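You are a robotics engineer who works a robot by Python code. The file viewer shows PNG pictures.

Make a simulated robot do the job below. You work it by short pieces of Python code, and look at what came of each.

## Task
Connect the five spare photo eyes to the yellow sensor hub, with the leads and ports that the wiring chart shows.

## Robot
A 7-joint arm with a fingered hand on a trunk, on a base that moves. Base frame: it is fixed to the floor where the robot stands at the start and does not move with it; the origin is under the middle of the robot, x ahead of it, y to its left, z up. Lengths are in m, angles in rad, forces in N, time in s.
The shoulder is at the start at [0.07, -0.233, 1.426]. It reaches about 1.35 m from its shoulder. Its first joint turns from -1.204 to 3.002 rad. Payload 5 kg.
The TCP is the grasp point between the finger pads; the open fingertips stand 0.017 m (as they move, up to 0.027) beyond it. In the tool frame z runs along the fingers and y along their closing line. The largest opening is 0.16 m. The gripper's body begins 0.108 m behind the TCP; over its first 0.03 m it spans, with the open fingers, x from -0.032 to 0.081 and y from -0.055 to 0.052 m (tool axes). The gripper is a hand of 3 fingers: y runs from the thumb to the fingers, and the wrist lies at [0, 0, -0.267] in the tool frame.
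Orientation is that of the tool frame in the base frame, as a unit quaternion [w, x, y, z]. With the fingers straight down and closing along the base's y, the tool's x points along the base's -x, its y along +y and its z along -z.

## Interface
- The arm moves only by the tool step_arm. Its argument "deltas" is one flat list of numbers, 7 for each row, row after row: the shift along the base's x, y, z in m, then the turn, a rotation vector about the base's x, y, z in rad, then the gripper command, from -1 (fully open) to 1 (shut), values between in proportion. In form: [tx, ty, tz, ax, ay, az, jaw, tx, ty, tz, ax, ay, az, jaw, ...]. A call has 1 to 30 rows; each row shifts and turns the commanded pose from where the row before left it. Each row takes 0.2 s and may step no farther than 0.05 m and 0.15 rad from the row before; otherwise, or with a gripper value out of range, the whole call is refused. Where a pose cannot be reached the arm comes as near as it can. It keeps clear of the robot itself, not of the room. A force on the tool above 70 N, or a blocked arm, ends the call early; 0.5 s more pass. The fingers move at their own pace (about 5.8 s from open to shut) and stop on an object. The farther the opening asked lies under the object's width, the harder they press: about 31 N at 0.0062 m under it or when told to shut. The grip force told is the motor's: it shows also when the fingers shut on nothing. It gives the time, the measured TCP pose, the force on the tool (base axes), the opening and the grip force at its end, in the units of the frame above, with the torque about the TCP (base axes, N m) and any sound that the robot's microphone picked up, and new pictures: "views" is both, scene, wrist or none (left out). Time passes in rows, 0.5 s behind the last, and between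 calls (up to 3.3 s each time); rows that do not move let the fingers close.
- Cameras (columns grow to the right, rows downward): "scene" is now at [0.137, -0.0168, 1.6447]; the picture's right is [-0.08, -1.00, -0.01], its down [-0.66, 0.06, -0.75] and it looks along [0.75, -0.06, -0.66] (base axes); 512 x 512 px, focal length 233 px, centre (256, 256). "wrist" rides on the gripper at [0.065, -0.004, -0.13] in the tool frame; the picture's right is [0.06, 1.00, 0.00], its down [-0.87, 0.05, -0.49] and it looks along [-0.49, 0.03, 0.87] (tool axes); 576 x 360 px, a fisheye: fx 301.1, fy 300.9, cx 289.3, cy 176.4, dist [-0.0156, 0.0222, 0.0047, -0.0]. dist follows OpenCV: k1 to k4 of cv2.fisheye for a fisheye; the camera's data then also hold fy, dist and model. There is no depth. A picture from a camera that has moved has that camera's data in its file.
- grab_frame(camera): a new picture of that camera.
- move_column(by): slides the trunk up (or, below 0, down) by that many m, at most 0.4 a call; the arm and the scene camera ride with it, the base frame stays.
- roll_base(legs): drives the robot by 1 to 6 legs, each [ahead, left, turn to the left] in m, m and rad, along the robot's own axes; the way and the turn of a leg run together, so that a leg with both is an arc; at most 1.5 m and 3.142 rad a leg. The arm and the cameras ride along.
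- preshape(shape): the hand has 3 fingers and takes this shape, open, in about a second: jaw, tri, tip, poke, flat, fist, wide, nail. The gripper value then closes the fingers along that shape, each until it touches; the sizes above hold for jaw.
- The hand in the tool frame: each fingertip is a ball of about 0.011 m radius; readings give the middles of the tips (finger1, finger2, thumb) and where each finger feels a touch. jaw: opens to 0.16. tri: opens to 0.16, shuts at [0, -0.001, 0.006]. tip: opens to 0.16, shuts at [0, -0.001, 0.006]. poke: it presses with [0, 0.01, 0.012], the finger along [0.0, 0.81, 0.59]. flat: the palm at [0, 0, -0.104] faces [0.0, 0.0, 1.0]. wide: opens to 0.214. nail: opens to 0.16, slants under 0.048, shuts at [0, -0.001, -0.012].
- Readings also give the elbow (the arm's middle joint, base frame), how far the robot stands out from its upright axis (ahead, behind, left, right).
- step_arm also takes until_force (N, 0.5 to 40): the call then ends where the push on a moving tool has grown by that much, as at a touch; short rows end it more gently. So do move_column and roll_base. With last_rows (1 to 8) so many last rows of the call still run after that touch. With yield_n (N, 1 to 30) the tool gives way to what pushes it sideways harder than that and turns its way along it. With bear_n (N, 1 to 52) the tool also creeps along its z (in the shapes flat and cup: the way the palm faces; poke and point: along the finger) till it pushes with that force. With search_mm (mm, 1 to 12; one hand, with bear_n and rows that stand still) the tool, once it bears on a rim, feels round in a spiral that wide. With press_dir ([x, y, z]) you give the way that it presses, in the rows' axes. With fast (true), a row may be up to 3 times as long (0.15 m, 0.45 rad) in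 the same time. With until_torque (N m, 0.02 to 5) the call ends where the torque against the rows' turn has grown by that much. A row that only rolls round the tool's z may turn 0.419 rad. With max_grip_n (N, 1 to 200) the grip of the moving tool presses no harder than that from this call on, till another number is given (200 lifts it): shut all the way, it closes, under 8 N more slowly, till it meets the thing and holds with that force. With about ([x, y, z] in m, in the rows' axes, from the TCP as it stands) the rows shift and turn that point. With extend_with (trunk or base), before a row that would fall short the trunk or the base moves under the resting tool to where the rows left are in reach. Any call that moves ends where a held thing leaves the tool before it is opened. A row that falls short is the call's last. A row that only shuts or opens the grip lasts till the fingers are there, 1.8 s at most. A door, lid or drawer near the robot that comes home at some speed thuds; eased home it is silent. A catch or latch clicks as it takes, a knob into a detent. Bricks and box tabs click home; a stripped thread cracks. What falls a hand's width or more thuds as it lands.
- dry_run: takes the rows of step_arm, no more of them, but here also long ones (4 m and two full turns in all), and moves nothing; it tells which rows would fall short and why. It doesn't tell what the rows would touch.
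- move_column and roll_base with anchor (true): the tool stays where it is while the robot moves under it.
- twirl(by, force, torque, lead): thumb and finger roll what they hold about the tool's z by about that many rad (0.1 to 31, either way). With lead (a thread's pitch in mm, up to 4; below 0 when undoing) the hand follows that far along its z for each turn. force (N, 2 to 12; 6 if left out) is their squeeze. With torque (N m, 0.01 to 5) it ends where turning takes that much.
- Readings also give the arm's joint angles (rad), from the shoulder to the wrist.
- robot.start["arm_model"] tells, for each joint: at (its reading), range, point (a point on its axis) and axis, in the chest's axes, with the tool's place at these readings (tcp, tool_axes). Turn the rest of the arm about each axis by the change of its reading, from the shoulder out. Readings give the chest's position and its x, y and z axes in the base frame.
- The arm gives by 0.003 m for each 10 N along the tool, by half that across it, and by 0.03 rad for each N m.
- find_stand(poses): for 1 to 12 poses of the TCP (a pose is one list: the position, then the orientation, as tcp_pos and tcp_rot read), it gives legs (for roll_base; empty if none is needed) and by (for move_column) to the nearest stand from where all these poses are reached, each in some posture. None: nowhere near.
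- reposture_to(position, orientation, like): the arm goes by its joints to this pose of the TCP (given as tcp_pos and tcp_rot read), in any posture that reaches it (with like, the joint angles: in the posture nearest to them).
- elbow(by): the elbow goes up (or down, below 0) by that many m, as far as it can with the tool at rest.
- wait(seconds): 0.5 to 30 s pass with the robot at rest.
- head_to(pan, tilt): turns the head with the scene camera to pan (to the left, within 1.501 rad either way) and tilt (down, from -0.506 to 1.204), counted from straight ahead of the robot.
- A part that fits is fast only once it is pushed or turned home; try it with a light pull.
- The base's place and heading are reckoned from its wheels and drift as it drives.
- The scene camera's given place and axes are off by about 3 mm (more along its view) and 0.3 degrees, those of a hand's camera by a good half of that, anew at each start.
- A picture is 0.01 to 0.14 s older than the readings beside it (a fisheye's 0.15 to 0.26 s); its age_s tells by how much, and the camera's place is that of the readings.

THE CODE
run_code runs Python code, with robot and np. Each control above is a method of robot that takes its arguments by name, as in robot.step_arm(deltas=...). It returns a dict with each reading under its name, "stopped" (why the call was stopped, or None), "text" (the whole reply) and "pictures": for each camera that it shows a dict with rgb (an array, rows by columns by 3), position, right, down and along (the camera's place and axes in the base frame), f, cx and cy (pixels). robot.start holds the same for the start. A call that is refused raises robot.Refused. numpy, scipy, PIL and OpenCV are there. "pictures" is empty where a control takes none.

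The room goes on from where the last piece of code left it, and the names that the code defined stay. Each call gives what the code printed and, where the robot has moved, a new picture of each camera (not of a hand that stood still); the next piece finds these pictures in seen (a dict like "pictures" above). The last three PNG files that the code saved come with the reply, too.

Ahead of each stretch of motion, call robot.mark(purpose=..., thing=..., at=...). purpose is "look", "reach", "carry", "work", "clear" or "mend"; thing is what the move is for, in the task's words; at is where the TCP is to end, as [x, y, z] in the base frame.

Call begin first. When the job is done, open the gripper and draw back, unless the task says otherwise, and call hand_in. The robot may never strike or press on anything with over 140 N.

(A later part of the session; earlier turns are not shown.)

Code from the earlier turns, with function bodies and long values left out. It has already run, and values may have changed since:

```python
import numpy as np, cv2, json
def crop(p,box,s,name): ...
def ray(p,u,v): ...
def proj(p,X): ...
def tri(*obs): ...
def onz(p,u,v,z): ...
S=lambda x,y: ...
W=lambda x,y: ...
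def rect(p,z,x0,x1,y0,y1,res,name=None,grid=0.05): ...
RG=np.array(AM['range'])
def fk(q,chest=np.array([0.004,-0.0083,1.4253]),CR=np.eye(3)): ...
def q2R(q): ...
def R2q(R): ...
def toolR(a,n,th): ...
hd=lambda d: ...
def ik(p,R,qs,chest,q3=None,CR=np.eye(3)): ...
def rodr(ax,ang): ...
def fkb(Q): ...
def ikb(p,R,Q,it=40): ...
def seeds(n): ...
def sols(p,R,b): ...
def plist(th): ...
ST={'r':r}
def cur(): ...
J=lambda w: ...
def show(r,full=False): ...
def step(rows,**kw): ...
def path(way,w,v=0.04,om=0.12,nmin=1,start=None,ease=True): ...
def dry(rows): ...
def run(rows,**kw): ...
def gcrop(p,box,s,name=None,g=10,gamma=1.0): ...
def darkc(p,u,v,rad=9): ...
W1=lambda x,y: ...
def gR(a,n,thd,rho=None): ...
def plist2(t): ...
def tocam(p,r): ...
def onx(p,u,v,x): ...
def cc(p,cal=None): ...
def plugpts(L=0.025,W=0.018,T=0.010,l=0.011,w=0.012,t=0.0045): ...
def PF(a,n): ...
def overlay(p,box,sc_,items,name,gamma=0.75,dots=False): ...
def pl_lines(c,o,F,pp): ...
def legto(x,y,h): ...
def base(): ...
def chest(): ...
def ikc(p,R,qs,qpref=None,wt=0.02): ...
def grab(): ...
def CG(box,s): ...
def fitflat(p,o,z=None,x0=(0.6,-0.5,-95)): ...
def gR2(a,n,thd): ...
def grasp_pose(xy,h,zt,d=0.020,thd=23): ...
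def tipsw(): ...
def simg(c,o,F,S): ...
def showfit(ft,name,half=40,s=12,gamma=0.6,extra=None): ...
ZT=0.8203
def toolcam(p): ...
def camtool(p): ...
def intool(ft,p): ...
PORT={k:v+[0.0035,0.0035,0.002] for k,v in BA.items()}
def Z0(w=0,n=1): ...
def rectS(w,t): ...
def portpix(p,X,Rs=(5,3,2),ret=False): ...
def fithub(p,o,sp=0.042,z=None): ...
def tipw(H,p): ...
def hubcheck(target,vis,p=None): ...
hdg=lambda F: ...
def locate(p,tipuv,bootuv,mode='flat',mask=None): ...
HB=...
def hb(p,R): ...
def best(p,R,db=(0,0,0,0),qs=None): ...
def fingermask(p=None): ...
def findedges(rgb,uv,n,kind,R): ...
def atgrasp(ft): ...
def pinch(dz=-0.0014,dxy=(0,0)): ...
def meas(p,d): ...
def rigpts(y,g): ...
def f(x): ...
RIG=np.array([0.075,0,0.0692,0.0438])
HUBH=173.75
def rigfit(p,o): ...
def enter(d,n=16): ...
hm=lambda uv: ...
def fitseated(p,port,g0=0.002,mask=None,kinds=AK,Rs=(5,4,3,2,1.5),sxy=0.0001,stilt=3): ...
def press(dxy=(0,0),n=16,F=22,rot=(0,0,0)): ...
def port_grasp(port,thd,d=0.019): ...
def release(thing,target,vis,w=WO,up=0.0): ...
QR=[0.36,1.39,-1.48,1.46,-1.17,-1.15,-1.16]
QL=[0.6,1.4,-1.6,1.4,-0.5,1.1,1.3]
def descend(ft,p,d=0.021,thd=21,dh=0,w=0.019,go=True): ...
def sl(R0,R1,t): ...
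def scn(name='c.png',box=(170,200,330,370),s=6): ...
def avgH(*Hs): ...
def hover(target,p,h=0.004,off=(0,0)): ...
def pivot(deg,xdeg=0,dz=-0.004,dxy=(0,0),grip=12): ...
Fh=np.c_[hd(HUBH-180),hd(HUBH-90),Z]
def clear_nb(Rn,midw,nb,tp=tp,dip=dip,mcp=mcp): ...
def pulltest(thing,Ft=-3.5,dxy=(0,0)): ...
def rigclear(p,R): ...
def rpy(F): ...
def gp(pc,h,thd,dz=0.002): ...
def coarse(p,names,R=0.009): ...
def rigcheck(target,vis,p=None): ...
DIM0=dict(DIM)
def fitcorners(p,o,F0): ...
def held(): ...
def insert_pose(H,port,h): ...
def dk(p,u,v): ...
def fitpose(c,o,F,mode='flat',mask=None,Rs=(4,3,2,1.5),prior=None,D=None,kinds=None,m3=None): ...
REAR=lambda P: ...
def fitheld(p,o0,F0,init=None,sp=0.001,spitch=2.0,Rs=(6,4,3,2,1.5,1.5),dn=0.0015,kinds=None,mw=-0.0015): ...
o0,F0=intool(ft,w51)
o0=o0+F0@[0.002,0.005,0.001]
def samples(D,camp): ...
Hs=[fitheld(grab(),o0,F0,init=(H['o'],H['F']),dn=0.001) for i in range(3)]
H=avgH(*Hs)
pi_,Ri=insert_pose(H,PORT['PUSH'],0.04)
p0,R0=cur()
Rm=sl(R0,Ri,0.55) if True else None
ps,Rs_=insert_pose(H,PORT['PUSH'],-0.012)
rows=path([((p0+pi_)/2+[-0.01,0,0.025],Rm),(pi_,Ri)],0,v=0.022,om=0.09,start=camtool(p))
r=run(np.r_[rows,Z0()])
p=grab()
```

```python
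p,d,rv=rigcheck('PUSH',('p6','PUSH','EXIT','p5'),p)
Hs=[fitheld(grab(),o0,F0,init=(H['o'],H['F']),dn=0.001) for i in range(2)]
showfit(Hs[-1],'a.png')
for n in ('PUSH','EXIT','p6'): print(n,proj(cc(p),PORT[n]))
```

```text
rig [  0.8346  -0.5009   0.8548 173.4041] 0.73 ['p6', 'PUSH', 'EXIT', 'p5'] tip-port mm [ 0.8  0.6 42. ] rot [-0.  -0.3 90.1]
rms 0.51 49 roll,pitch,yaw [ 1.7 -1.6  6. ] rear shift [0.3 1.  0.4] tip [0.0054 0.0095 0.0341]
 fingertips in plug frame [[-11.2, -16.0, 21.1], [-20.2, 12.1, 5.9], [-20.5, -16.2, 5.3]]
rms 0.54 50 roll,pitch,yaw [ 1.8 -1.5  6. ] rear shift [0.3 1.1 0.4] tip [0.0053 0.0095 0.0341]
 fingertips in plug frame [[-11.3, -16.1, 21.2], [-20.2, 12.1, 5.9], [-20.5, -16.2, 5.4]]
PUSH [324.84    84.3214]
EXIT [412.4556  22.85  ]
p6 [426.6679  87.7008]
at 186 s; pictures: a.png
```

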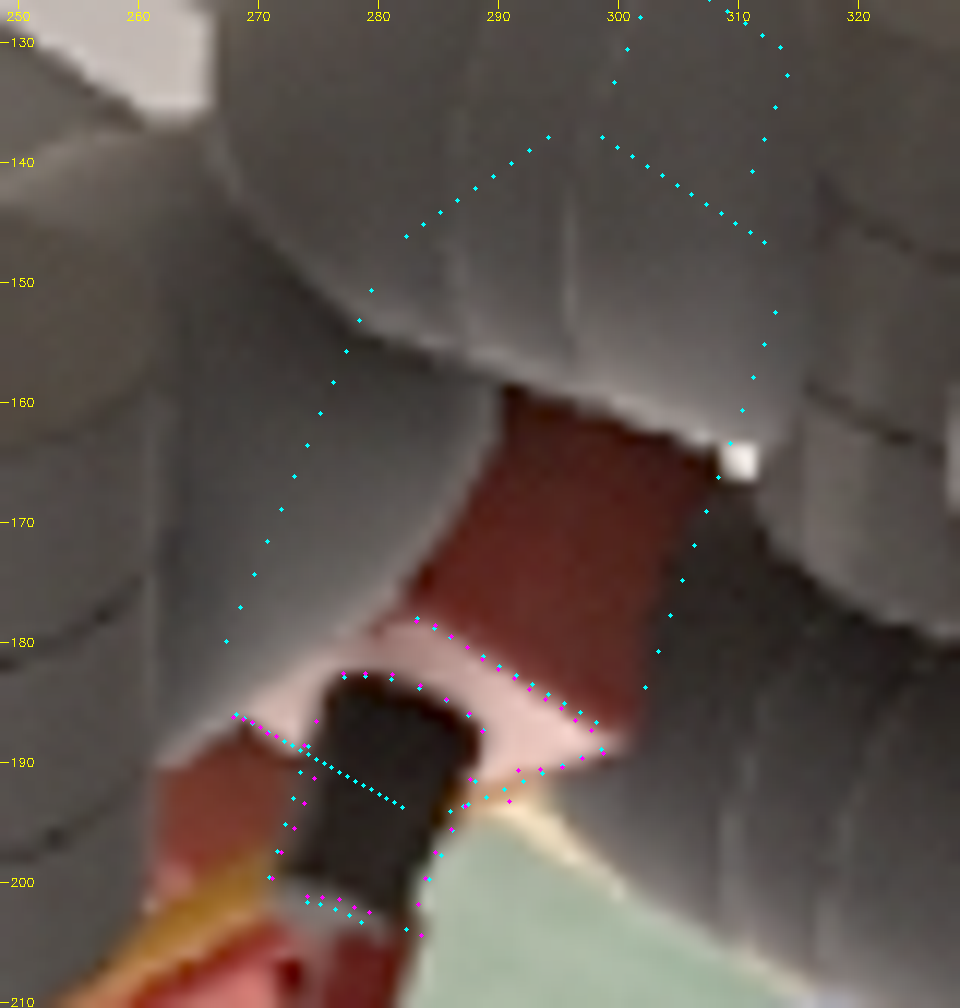

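```python
H=avgH(H,Hs[0])
print([ (n,(portpix(p,PORT[n],Rs=(3,2,1.5))[0]-proj(cc(p),PORT[n])).round(2)) for n in ('p6','p5','PUSH','EXIT')])
robot.mark(purpose='carry',thing='red lead, plug for the PUSH eye',at=insert_pose(H,PORT['PUSH'],0.004)[0].tolist())
hover('PUSH',p)
p,d,rv=rigcheck('PUSH',('p6','EXIT'))
gcrop(p,(250,0,530,220),4,'a.png',g=20,gamma=0.7)
```

```text
[('p6', array([-0.01, -0.72])), ('p5', array([-0.07, -0.63])), ('PUSH', array([-0.32,  0.67])), ('EXIT', array([0.35, 0.34]))]
t: 188.0; stopped: None; tcp_pos: [0.9008, -0.5977, 0.9364]; tcp_rot: [-0.273, 0.81, -0.491, -0.166]; wrist_force: [-0.1, 0.5, -0.4]; moment: [-0.03, -0.03, -0.02]; width: 0.0003; finger_force: 31.2; joint angles: [1.255, 1.278, -2.025, 0.777, -1.154, 1.063, -2.402]; elbow: [0.6185, -0.515, 1.4568]; fingertips: [[0.015, -0.0013, 0.0019], [-0.0145, 0.0135, 0.0057], [-0.0004, -0.011, 0.0042]]; touch: [None, [-0.0107, 0.0089, 0.0047], [-0.0025, -0.0035, 0.0046]]; joints allow a turn about the tool's z of: [5.585, -1.047]
rig [  0.8361  -0.5001   0.8536 173.4864] 0.39 ['p6', 'EXIT'] tip-port mm [-0.8 -0.6  6.3] rot [ 0.2  0.3 90.4]
at 188 s; pictures: scene, wrist, a.png
```

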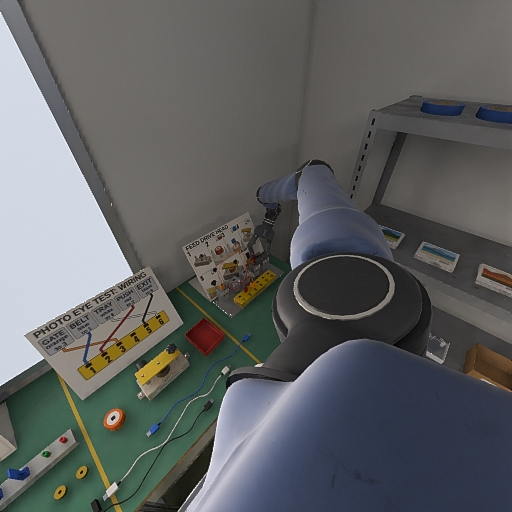

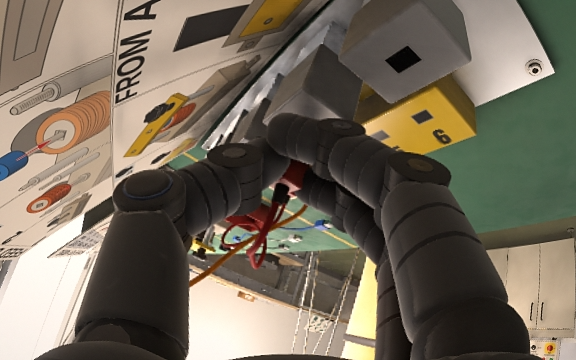

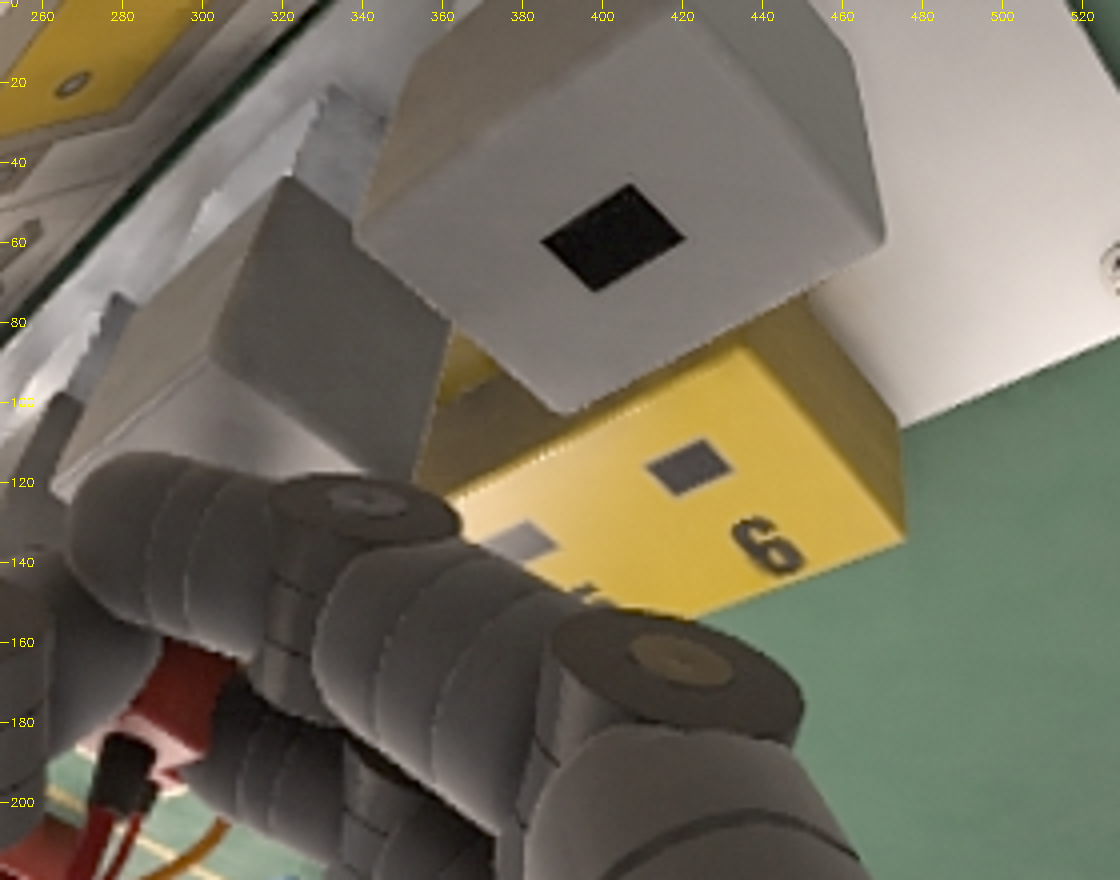

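```python
robot.mark(purpose='work',thing='red lead, plug into the PUSH eye',at=insert_pose(H,PORT['PUSH'],-0.012)[0].tolist())
ph=p
enter(np.array([-0.0004,0,0]),n=18)
p,d,rv=rigcheck('PUSH',('p6','EXIT'))
gcrop(p,(250,0,530,220),4,'a.png',g=20,gamma=0.7)
```

```text
t: 190.5; stopped: stopped in row 10: the force on the tool changed by as much as was asked; the commanded pose now lies on the row's line, as far along as the tool got; tcp_pos: [0.9024, -0.5977, 0.931]; tcp_rot: [-0.272, 0.811, -0.49, -0.166]; wrist_force: [1.4, -0.6, -0.6]; moment: [-0.05, -0.05, -0.05]; width: 0.0003; finger_force: 30.6; joint angles: [1.241, 1.272, -2.021, 0.768, -1.14, 1.07, -2.396]; elbow: [0.6191, -0.5134, 1.45]; fingertips: [[0.015, -0.0013, 0.0019], [-0.0145, 0.0135, 0.0057], [-0.0008, -0.0115, 0.0046]]; touch: [None, [-0.0112, 0.0082, 0.0054], [-0.0019, -0.0041, 0.005]]; joints allow a turn about the tool's z of: [5.76, -1.047]; stopped in row 10: the force on the tool changed by as much as was asked; the commanded pose now lies on the row's line, as far along as the tool got
rig [  0.8364  -0.4997   0.8527 173.5267] 0.53 ['p6', 'EXIT'] tip-port mm [ 0.6 -0.8  0.8] rot [ 0.2  0.3 90.4]
at 190 s; pictures: scene, wrist, a.png
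```

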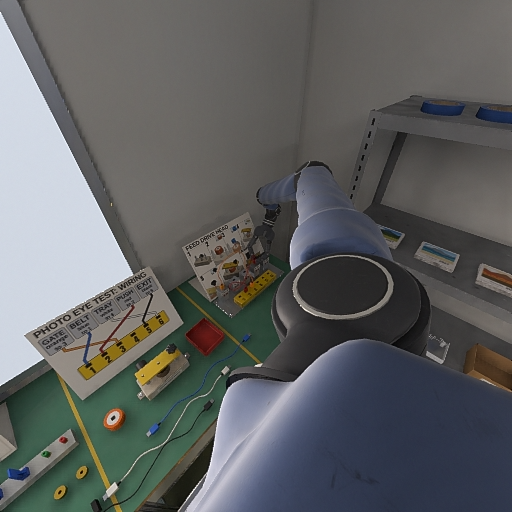

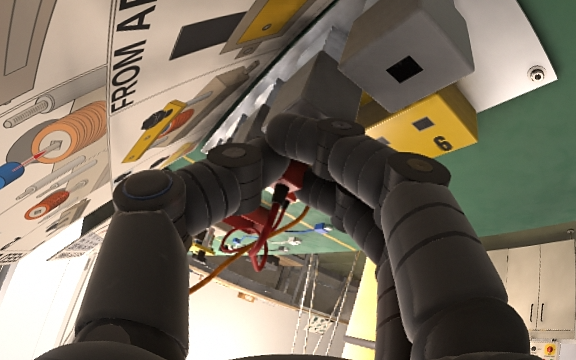

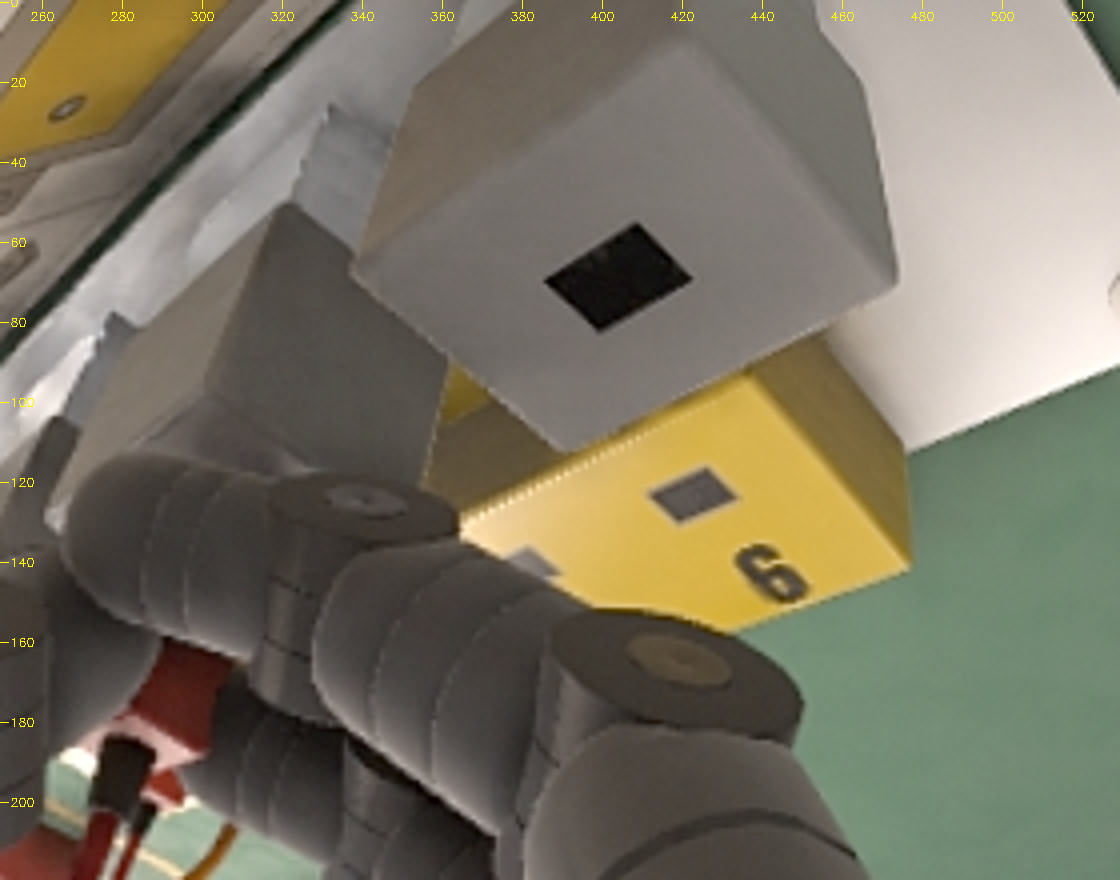

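```python
r=step([[0,0,-0.001,0,0,0,1]]*6,until_force=6);show(r)
p,d,rv=rigcheck('PUSH',('p6','EXIT'))
H2=fitheld(p,o0,F0,init=(H['o'],H['F']),dn=0.001,spitch=6);showfit(H2,'b.png')
gcrop(p,(250,0,530,220),4,'a.png',g=20,gamma=0.7)
```

```text
t: 192.3; stopped: stopped in row 6: the force on the tool changed by as much as was asked; the commanded pose now lies on the row's line, as far along as the tool got; tcp_pos: [0.9034, -0.5982, 0.9286]; tcp_rot: [-0.272, 0.811, -0.49, -0.166]; wrist_force: [0.5, 0.2, 0.5]; moment: [-0.03, 0.01, 0.04]; width: 0.0003; finger_force: 31.1; joint angles: [1.237, 1.264, -2.028, 0.756, -1.136, 1.08, -2.398]; elbow: [0.6217, -0.5078, 1.4513]; fingertips: [[0.015, -0.0013, 0.0019], [-0.0145, 0.0135, 0.0057], [-0.0008, -0.0115, 0.0046]]; touch: [None, [-0.012, 0.0086, 0.0045], [-0.0026, -0.0045, 0.0052]]; joints allow a turn about the tool's z of: [5.76, -1.047]; stopped in row 6: the force on the tool changed by as much as was asked; the commanded pose now lies on the row's line, as far along as the tool got
rig [  0.8345  -0.4996   0.8532 173.5438] 0.45 ['p6', 'EXIT'] tip-port mm [ 1.4 -1.9 -1.1] rot [ 0.2  0.2 90.4]
rms 0.31 49 roll,pitch,yaw [ 1.6 -2.8  4.1] rear shift [-0.1  0.6  1.1] tip [0.007  0.0087 0.0327]
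 fingertips in plug frame [[-9.9, -15.2, 20.1], [-20.0, 12.7, 5.1], [-19.5, -15.8, 3.7]]
at 192 s; pictures: scene, wrist, b.png, a.png
```

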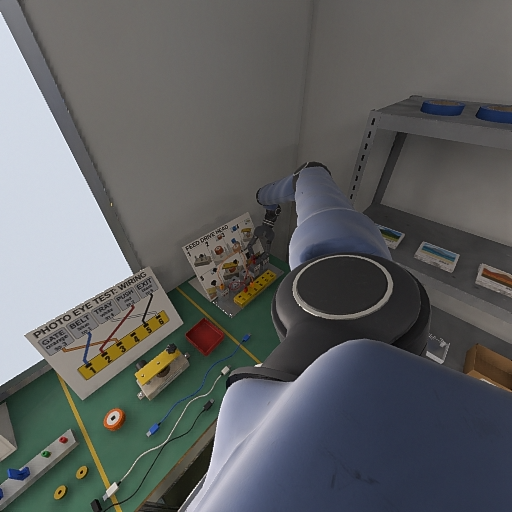

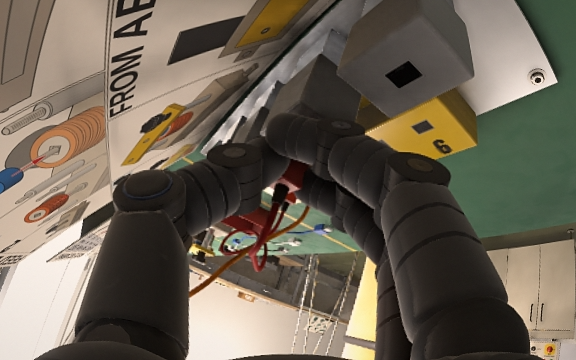

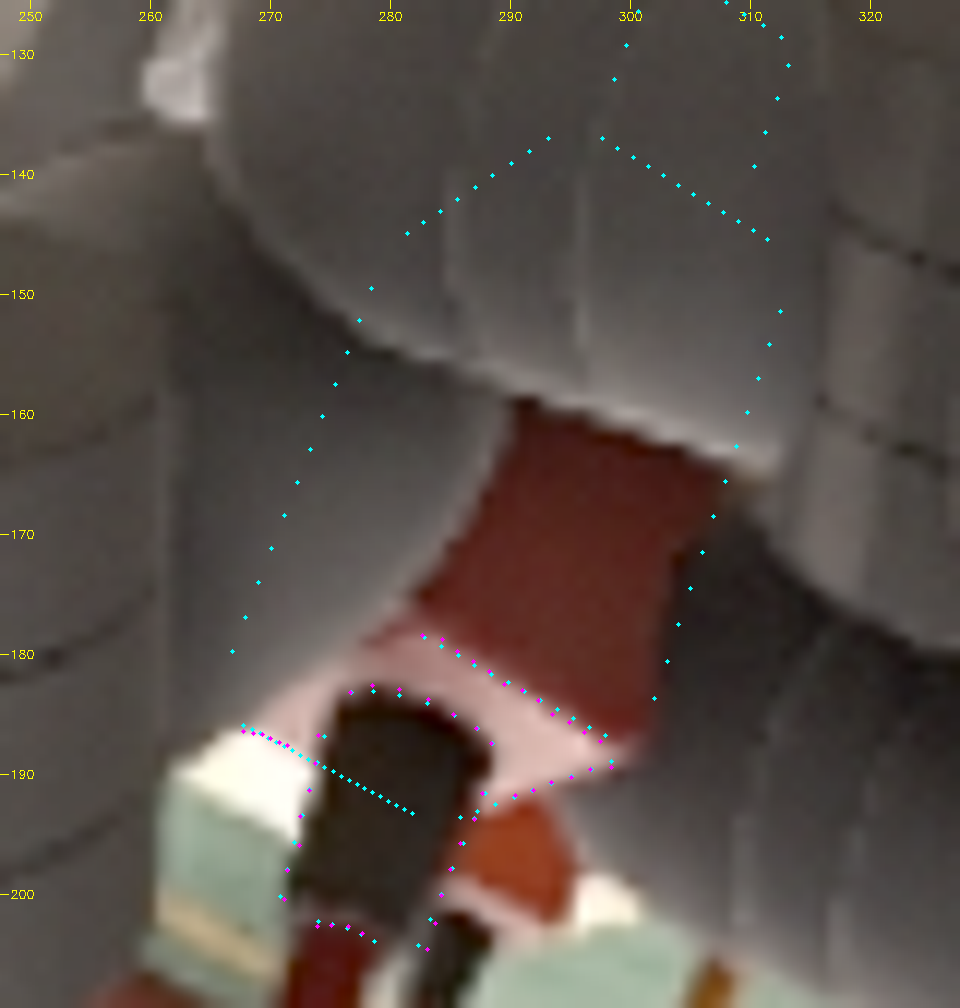

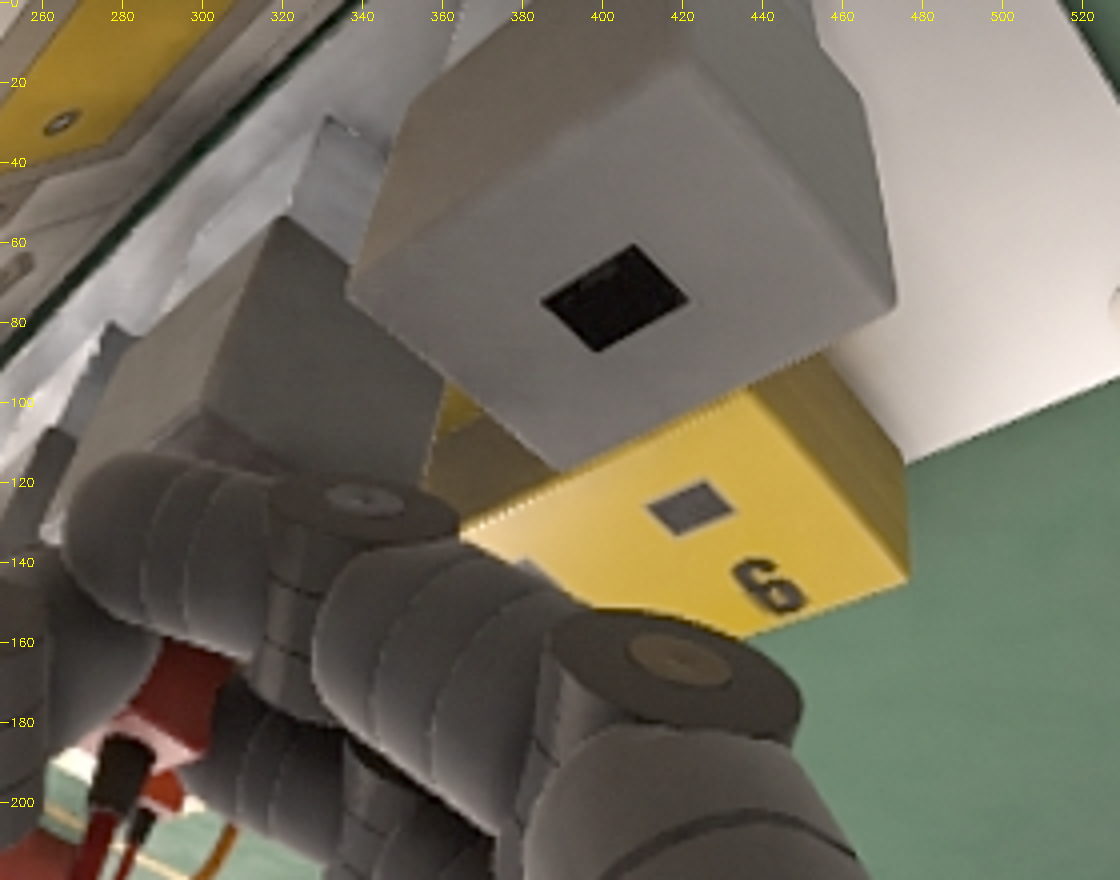

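```python
def eyecheck(p,ref,target,z=0.8997):
    q=portpix(p,PORT[ref]+coarse(p,(ref,)),Rs=(3,2,1.5));X=onz(cc(p),*q[0],z);q2=portpix(p,X,Rs=(2,1.5));X=onz(cc(p),*q2[0],z)
    T=X+PORT[target]-PORT[ref];t,F=tipw(H,p)
    print(q2[1:],'port',T.round(4),'tip-port',(1e3*(t-T)).round(1));return T
T=eyecheck(p,'EXIT','PUSH');eyecheck(ph,'EXIT','PUSH')
print((1e3*(tipsw()-T)@Fh).round(1))
```

```text
(np.float64(13.0), np.float64(9.0), 0.06) port [ 0.8962 -0.5837  0.8997] tip-port [ 0.1 -0.1 -3.8]
(np.float64(13.1), np.float64(9.0), 0.1) port [ 0.8972 -0.5838  0.8997] tip-port [-1.7  0.7  4.1]
[[ 17.8 -21.7  19.7]
 [-10.8  -7.1  28.4]
 [ 17.7  -5.   28.9]]
at 192 s; pictures: none, as the robot has not moved
```

```python
PORT['PUSH']=T.copy();PORT['EXIT']=T+0.075*hd(HUBH+90)
print(PORT['EXIT'])
r=pivot(0,xdeg=-20,dz=-0.006,grip=8)
p=grab()
T=eyecheck(p,'EXIT','PUSH');print((1e3*(tipsw()-T)@Fh).round(1))
DIM=DIM0
f=fitseated(p,T,0.005,mask=fingermask(),stilt=6);showfit(f,'b.png')
gcrop(p,(230,0,510,220),4,'a.png',g=20,gamma=0.7)
```

```text
[ 0.888  -0.6582  0.8997]
t: 194.7; stopped: None; tcp_pos: [0.9012, -0.5945, 0.9265]; tcp_rot: [-0.122, 0.843, -0.516, -0.093]; wrist_force: [0.3, 0.4, 4.9]; moment: [0.09, 0.03, -0.04]; width: 0.0017; finger_force: 8.4; joint angles: [1.307, 1.419, -1.881, 1.14, -1.082, 0.487, -2.133]; elbow: [0.5569, -0.5415, 1.4913]; fingertips: [[0.0153, 0.003, 0.0034], [-0.0145, 0.0136, 0.0057], [0.0003, -0.0131, 0.0045]]; touch: [None, [-0.0111, 0.0065, 0.0053], [-0.0045, -0.0059, 0.0057]]; joints allow a turn about the tool's z of: [5.236, -0.873]
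(np.float64(13.0), np.float64(9.0), 0.07) port [ 0.8975 -0.5849  0.8997] tip-port [-2.  -8.3 -9.4]
[[ 10.3 -21.9  18.9]
 [-14.8  -3.2  24. ]
 [ 15.6  -1.1  23.9]]
gap mm 4.6 pinch off xy [1.  1.9] roll,pitch,yaw [-0.8 -1.8 -4.7] rms 0.52 30
at 195 s; pictures: scene, wrist, b.png, a.png
```

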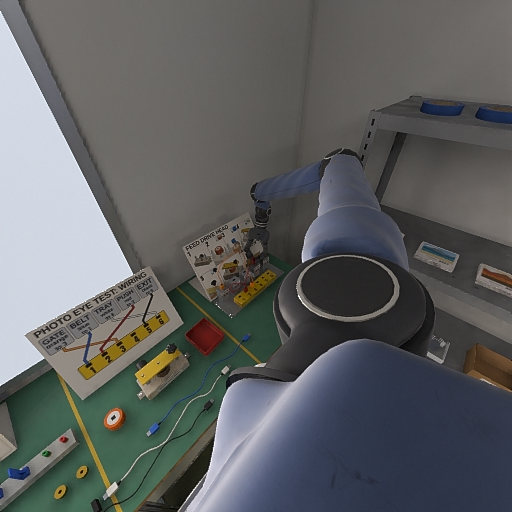

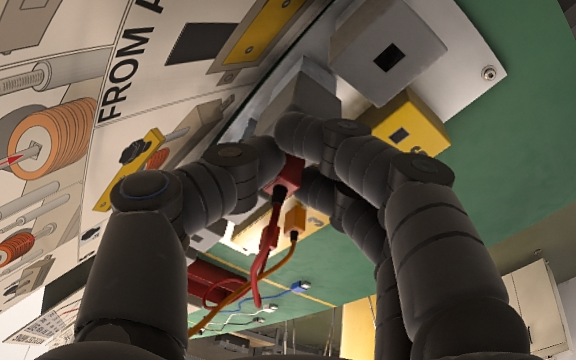

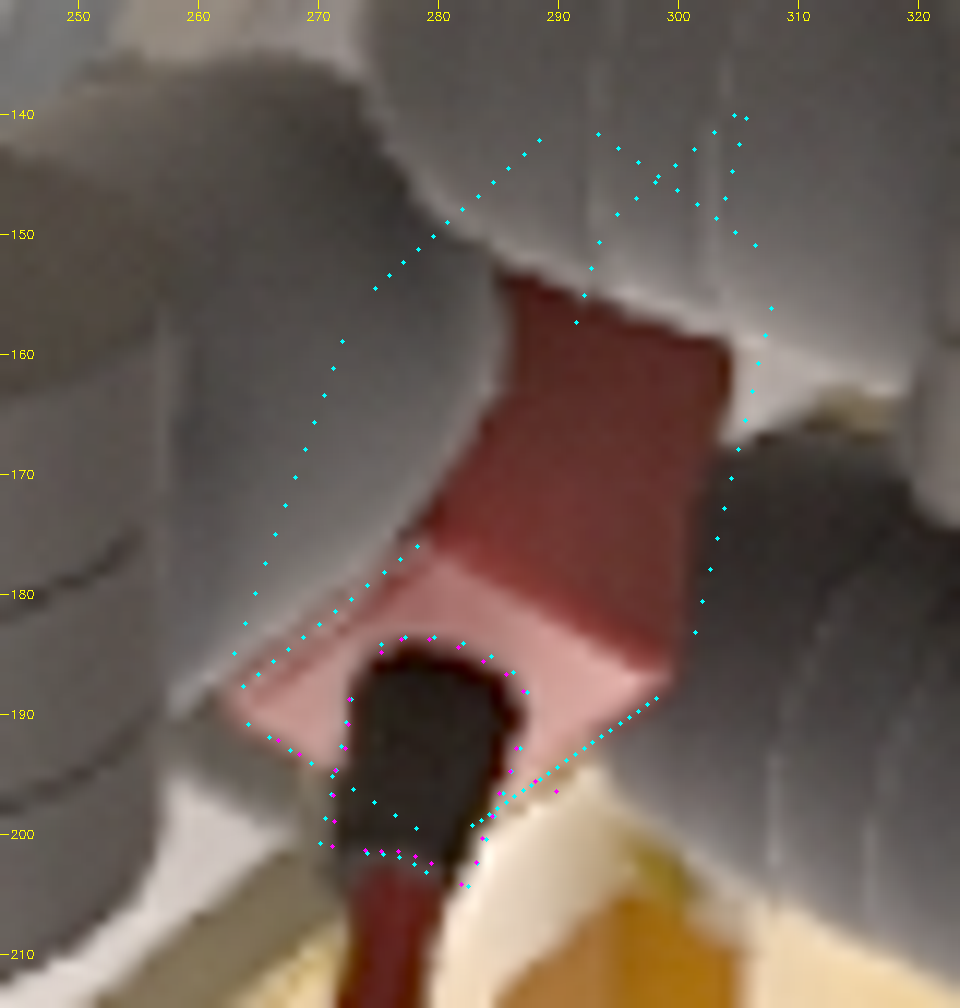

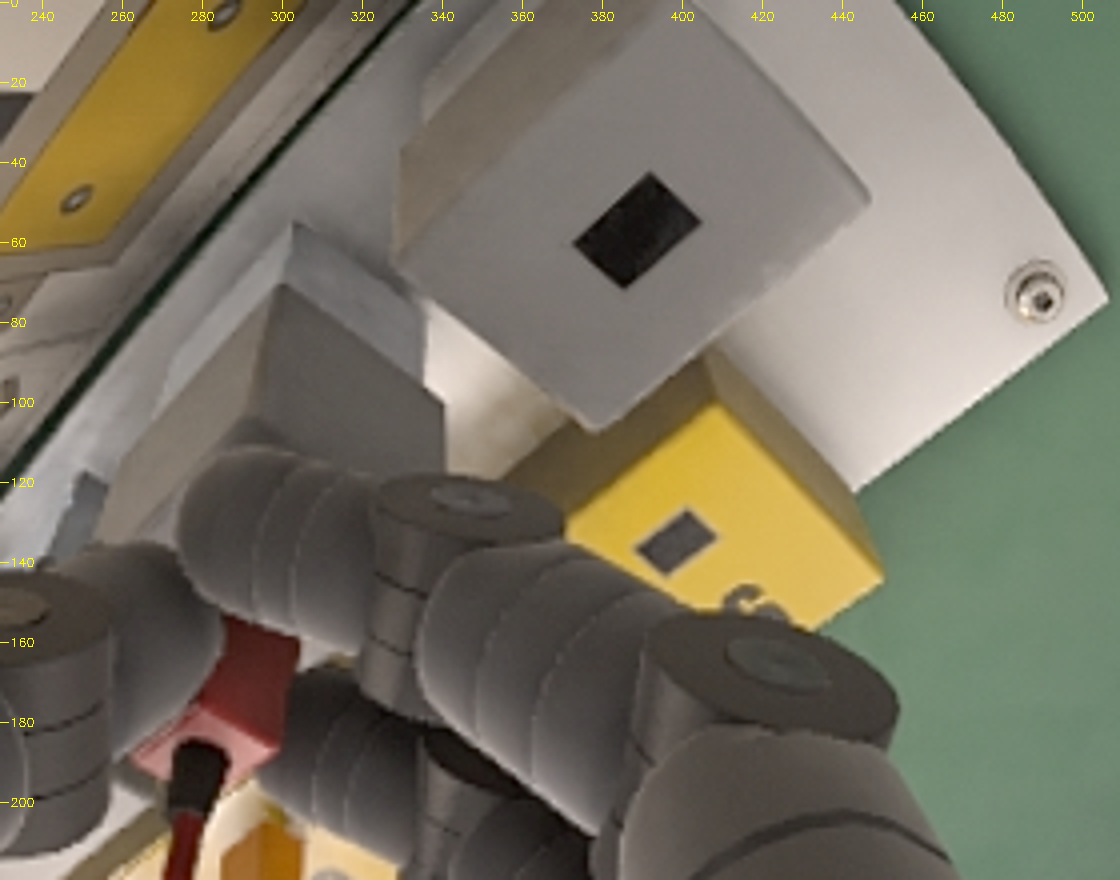

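```python
r=step([[-0.0006,-0.0014,0,0,0,0,1],[0,0,0,0,0,0,1]],max_grip_n=200);show(r)
r=press((0,0),n=14,F=22)
p=grab()
T=eyecheck(p,'EXIT','PUSH');print((1e3*(tipsw()-T)@Fh).round(1))
f=fitseated(p,T,0.0,mask=fingermask(),stilt=4);showfit(f,'b.png')
```

```text
t: 195.4; stopped: None; tcp_pos: [0.9008, -0.5966, 0.9268]; tcp_rot: [-0.122, 0.843, -0.516, -0.093]; wrist_force: [0.7, 2.6, 1.6]; moment: [0.06, 0.0, 0.01]; width: 0.0015; finger_force: 30.9; joint angles: [1.307, 1.419, -1.881, 1.138, -1.082, 0.489, -2.135]; elbow: [0.5569, -0.5415, 1.4913]; fingertips: [[0.015, -0.0009, 0.0009], [-0.0145, 0.0136, 0.0057], [0.0002, -0.0105, 0.0036]]; touch: [None, [-0.0115, 0.0068, 0.0061], [-0.0023, -0.0037, 0.0053]]; joints allow a turn about the tool's z of: [5.236, -0.873]
t: 198.8; stopped: stopped in row 14: the force on the tool changed by as much as was asked; the commanded pose now lies on the row's line, as far along as the tool got; tcp_pos: [0.9013, -0.5972, 0.9204]; tcp_rot: [-0.123, 0.842, -0.516, -0.096]; wrist_force: [1.6, 2.5, 4.5]; moment: [0.1, 0.06, -0.03]; width: 0.0016; finger_force: 31.0; joint angles: [1.29, 1.405, -1.881, 1.115, -1.079, 0.506, -2.142]; elbow: [0.5613, -0.5465, 1.4862]; fingertips: [[0.0152, -0.002, 0.0013], [-0.0161, 0.0142, 0.0059], [0.0002, -0.0105, 0.0036]]; touch: [None, [-0.0114, 0.0086, 0.0045], [-0.0022, -0.0044, 0.0042]]; joints allow a turn about the tool's z of: [5.236, -0.873]; heard: snap; stopped in row 14: the force on the tool changed by as much as was asked; the commanded pose now lies on the row's line, as far along as the tool got
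(np.float64(13.2), np.float64(9.0), 0.1) port [ 0.8967 -0.584   0.8997] tip-port [ -1.3 -10.2 -14.4]
[[ 15.8 -23.2  15.3]
 [-15.   -5.7  18.2]
 [ 14.7  -6.2  18.4]]
gap mm 0.3 pinch off xy [ 0.4 -0.4] roll,pitch,yaw [-2.8 -1.4  1.1] rms 0.4 24
at 199 s; pictures: scene, wrist, b.png
```

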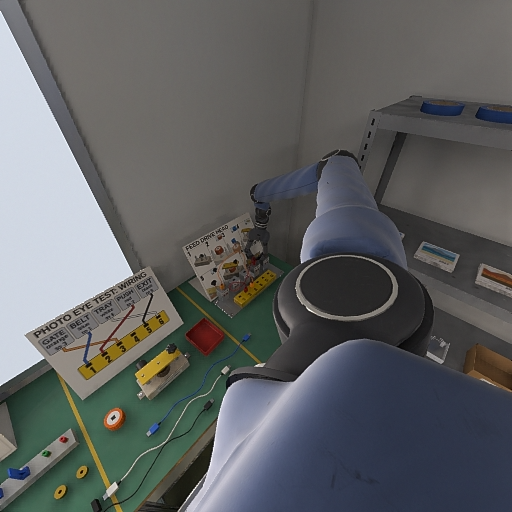

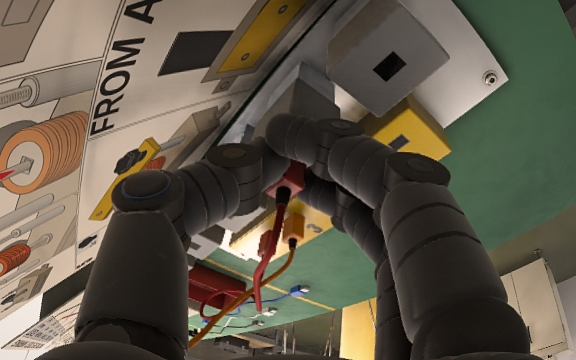

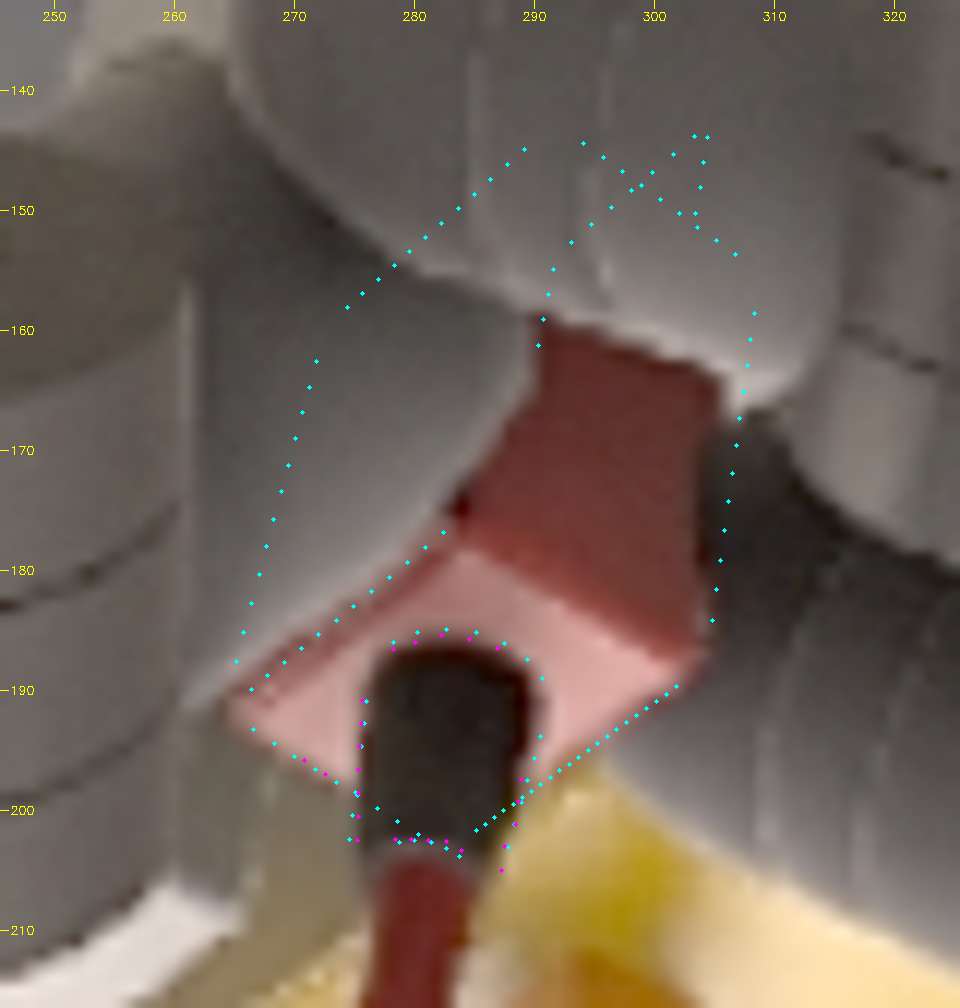

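```python
NOFF=0
ok=pulltest('red lead, plug in the PUSH eye',dxy=(0,0.0005));print(ok)
if ok:
    robot.mark(purpose='clear',thing='red lead, plug in the PUSH eye',at=(cur()[0]+[-0.005,-0.04,0.035]).tolist())
    r=step([[0,0,0,0,0,0,J(0.02)]]);show(r)
    p=grab();T=eyecheck(p,'EXIT','PUSH');print((1e3*(tipsw()-T)@Fh).round(1))
    f=fitseated(p,T,0.0,mask=fingermask(),stilt=1);showfit(f,'b.png');scn('c.png',box=(170,200,330,370),s=5)
```

```text
[2.9, 3.9, -6.8] 0.001 None
True
t: 201.8; stopped: None; tcp_pos: [0.9021, -0.5957, 0.9233]; tcp_rot: [-0.121, 0.842, -0.517, -0.094]; wrist_force: [1.3, -1.3, 4.8]; moment: [-0.09, 0.05, 0.03]; width: 0.0199; finger_force: 0.1; joint angles: [1.293, 1.412, -1.874, 1.127, -1.08, 0.492, -2.136]; elbow: [0.5583, -0.5442, 1.4873]; mean force: [0.45, -0.37, 1.08]; fingertips: [[0.0151, 0.0187, 0.0059], [-0.015, 0.0213, 0.0051], [-0.0006, -0.0223, 0.0053]]; touch: [[0.0112, 0.017, 0.0183], None, None]; joints allow a turn about the tool's z of: [5.236, -0.873]
(np.float64(13.0), np.float64(9.0), 0.07) port [ 0.8973 -0.5856  0.8997] tip-port [ -2.1  -9.4 -12.7]
[[ -2.1 -29.7  11.7]
 [-20.4  -7.4  20.7]
 [ 24.    4.3  21.1]]
gap mm -0.3 pinch off xy [-0.6  0.3] roll,pitch,yaw [ 1.   1.8 -0.5] rms 0.4 96
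at 202 s; pictures: scene, wrist, b.png, c.png
```

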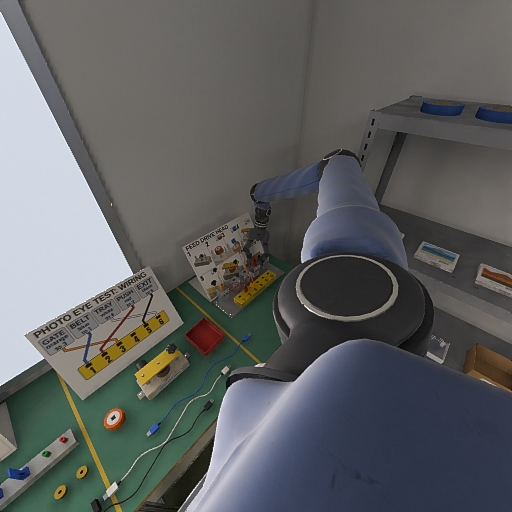

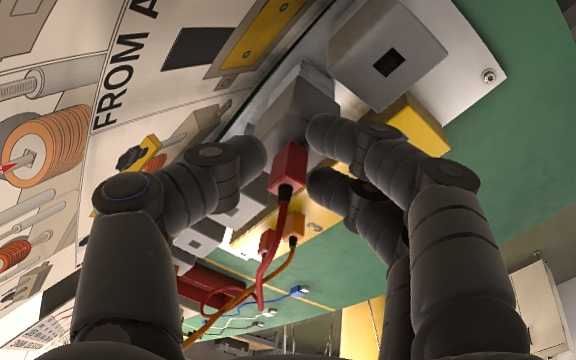

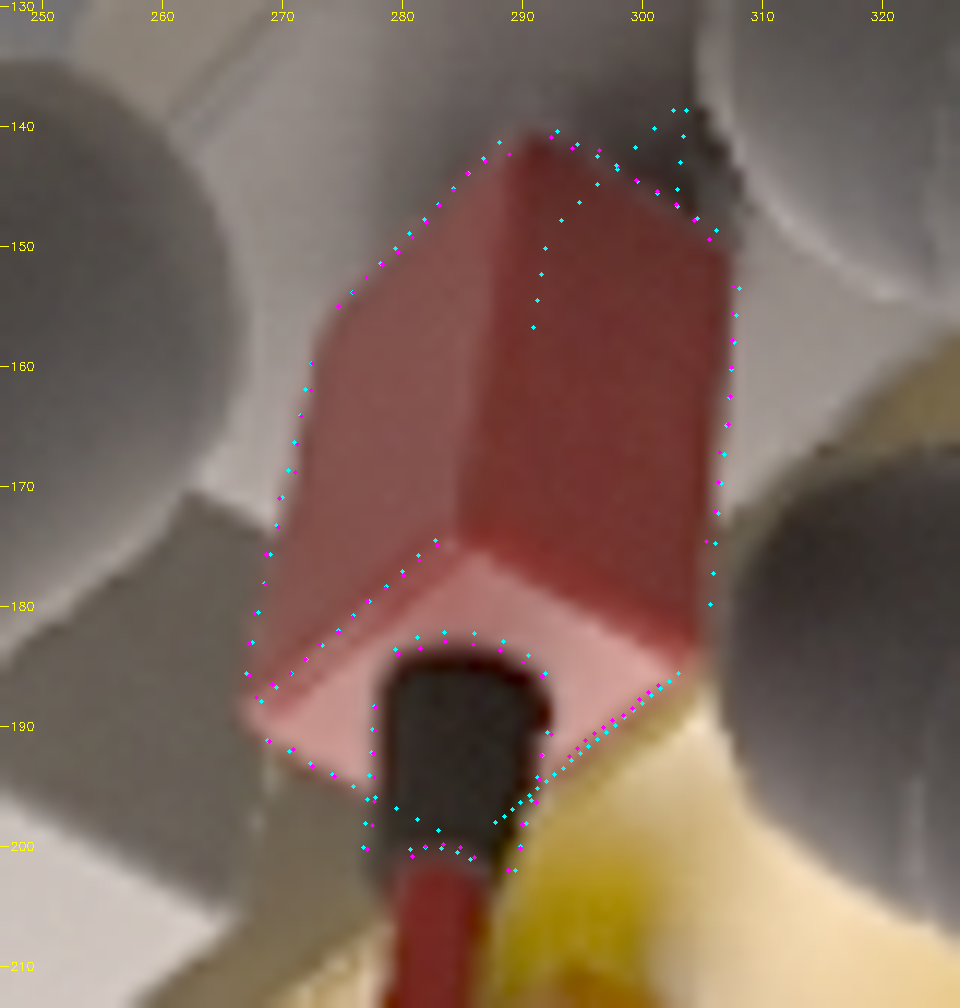

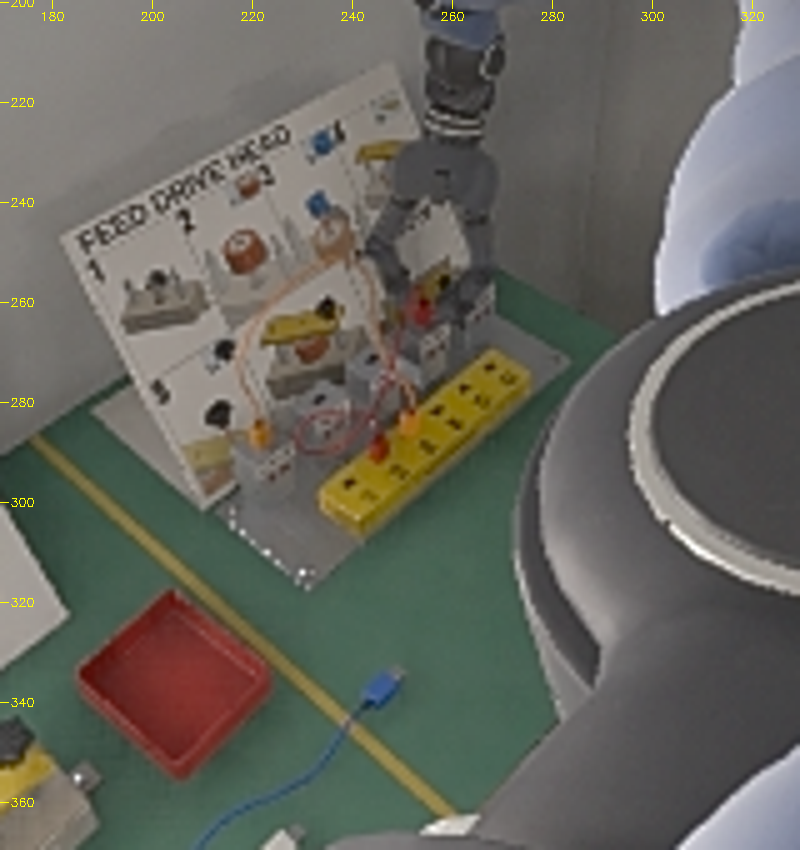

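```python
pA=p;sA=robot.grab_frame(camera='scene')['pictures']['scene']
PORT.update(rigpts(np.array([0.8352,-0.5018,0.8560,173.7]),RIG));print(PORT['PUSH'],T)
print(QR,QL,RG.round(2).tolist())
x0,y0,h0=ST['r']['robot x, y, heading']
def bm(p,R,by,h=0.145,bx=0.26,dz=0,seeds=None):
    o=[best(p,R,(bx-x0,by-y0,h-h0,dz),q) for q in (seeds or (QR,QL,None))]
    o=[a for a in o if a[1]<0.01]
    return max([a[2] for a in o]) if o else -1
BY=(0.2,0.35,0.5,0.65,0.8,0.95,1.1)
for nm,xy,h in (('blue',(0.70,-0.27),-96),('white',(0.683,-0.12),-95),('black',(0.654,0.005),-95)):
    for th in (21,32,42,55):
        pg,Rg=grasp_pose(np.array(xy),h,ZT,d=0.021,thd=th)
        print(nm,th,[bm(pg,Rg,by) for by in BY])
for nm in ('p1','BELT','TRAY','p6','p5','EXIT'):
    for th in (21,32,42,55):
        pg,Rg=port_grasp(PORT[nm],th)
        print(nm,th,[bm(pg,Rg,by) for by in BY[:5]])
```

```text
[ 0.8958 -0.5839  0.8998] [ 0.8973 -0.5856  0.8997]
[0.36, 1.39, -1.48, 1.46, -1.17, -1.15, -1.16] [0.6, 1.4, -1.6, 1.4, -0.5, 1.1, 1.3] [[-1.15, 2.97], [-0.4, 2.57], [-2.57, 2.57], [0.03, 2.51], [-1.47, 1.47], [-2.01, 2.01], [-3.0, 3.0]]
blue 21 [-1, -1, -1, 0.02, 0.57, 0.76, -1]
blue 32 [-1, -1, 0.0, 0.18, 0.61, 0.81, -1]
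blue 42 [-1, 0.0, 0.08, 0.36, 0.66, 0.8, -1]
blue 55 [0.08, 0.11, 0.28, 0.54, 0.72, 0.7, -1]
white 21 [-1, -1, -1, -1, 0.01, 0.59, 0.81]
white 32 [-1, -1, -1, 0.0, 0.19, 0.64, 0.86]
white 42 [0.0, -1, 0.0, 0.07, 0.4, 0.7, 0.85]
white 55 [0.04, 0.07, 0.1, 0.3, 0.59, 0.77, 0.75]
black 21 [-1, -1, -1, -1, -1, 0.05, 0.65]
black 32 [-1, -1, -1, -1, 0.0, 0.29, 0.72]
black 42 [0.0, 0.0, -1, 0.0, 0.11, 0.49, 0.78]
black 55 [0.07, 0.02, 0.07, 0.11, 0.39, 0.69, 0.84]
p1 21 [0.56, 0.79, 0.9, 0.9, -1]
p1 32 [0.53, 0.76, 0.89, 0.97, -1]
p1 42 [0.53, 0.76, 0.92, 0.95, -1]
p1 55 [0.58, 0.73, 0.72, 0.72, -1]
BELT 21 [0.66, 0.9, 0.96, 0.57, -1]
BELT 32 [0.6, 0.85, 0.91, 0.77, -1]
BELT 42 [0.59, 0.84, 0.91, 0.81, -1]
BELT 55 [0.62, 0.87, 0.86, 0.74, -1]
TRAY 21 [0.76, 0.9, 0.91, -1, -1]
TRAY 32 [0.7, 0.86, 0.96, 0.23, -1]
TRAY 42 [0.69, 0.87, 0.97, 0.34, -1]
TRAY 55 [0.72, 0.85, 0.84, 0.3, -1]
p6 21 [0.85, 0.91, 0.65, -1, -1]
p6 32 [0.84, 0.9, 0.76, -1, -1]
p6 42 [0.86, 0.94, 0.72, -1, -1]
p6 55 [0.68, 0.66, 0.59, -1, -1]
p5 21 [0.8, 0.89, 0.87, -1, -1]
p5 32 [0.77, 0.88, 0.93, -1, -1]
p5 42 [0.78, 0.91, 0.9, -1, -1]
p5 55 [0.69, 0.68, 0.68, -1, -1]
EXIT 21 [0.88, 0.99, -1, -1, -1]
EXIT 32 [0.84, 0.94, 0.35, -1, -1]
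EXIT 42 [0.86, 0.95, 0.42, -1, -1]
EXIT 55 [0.81, 0.8, 0.38, -1, -1]
at 202 s; pictures: none, as the robot has not moved
```

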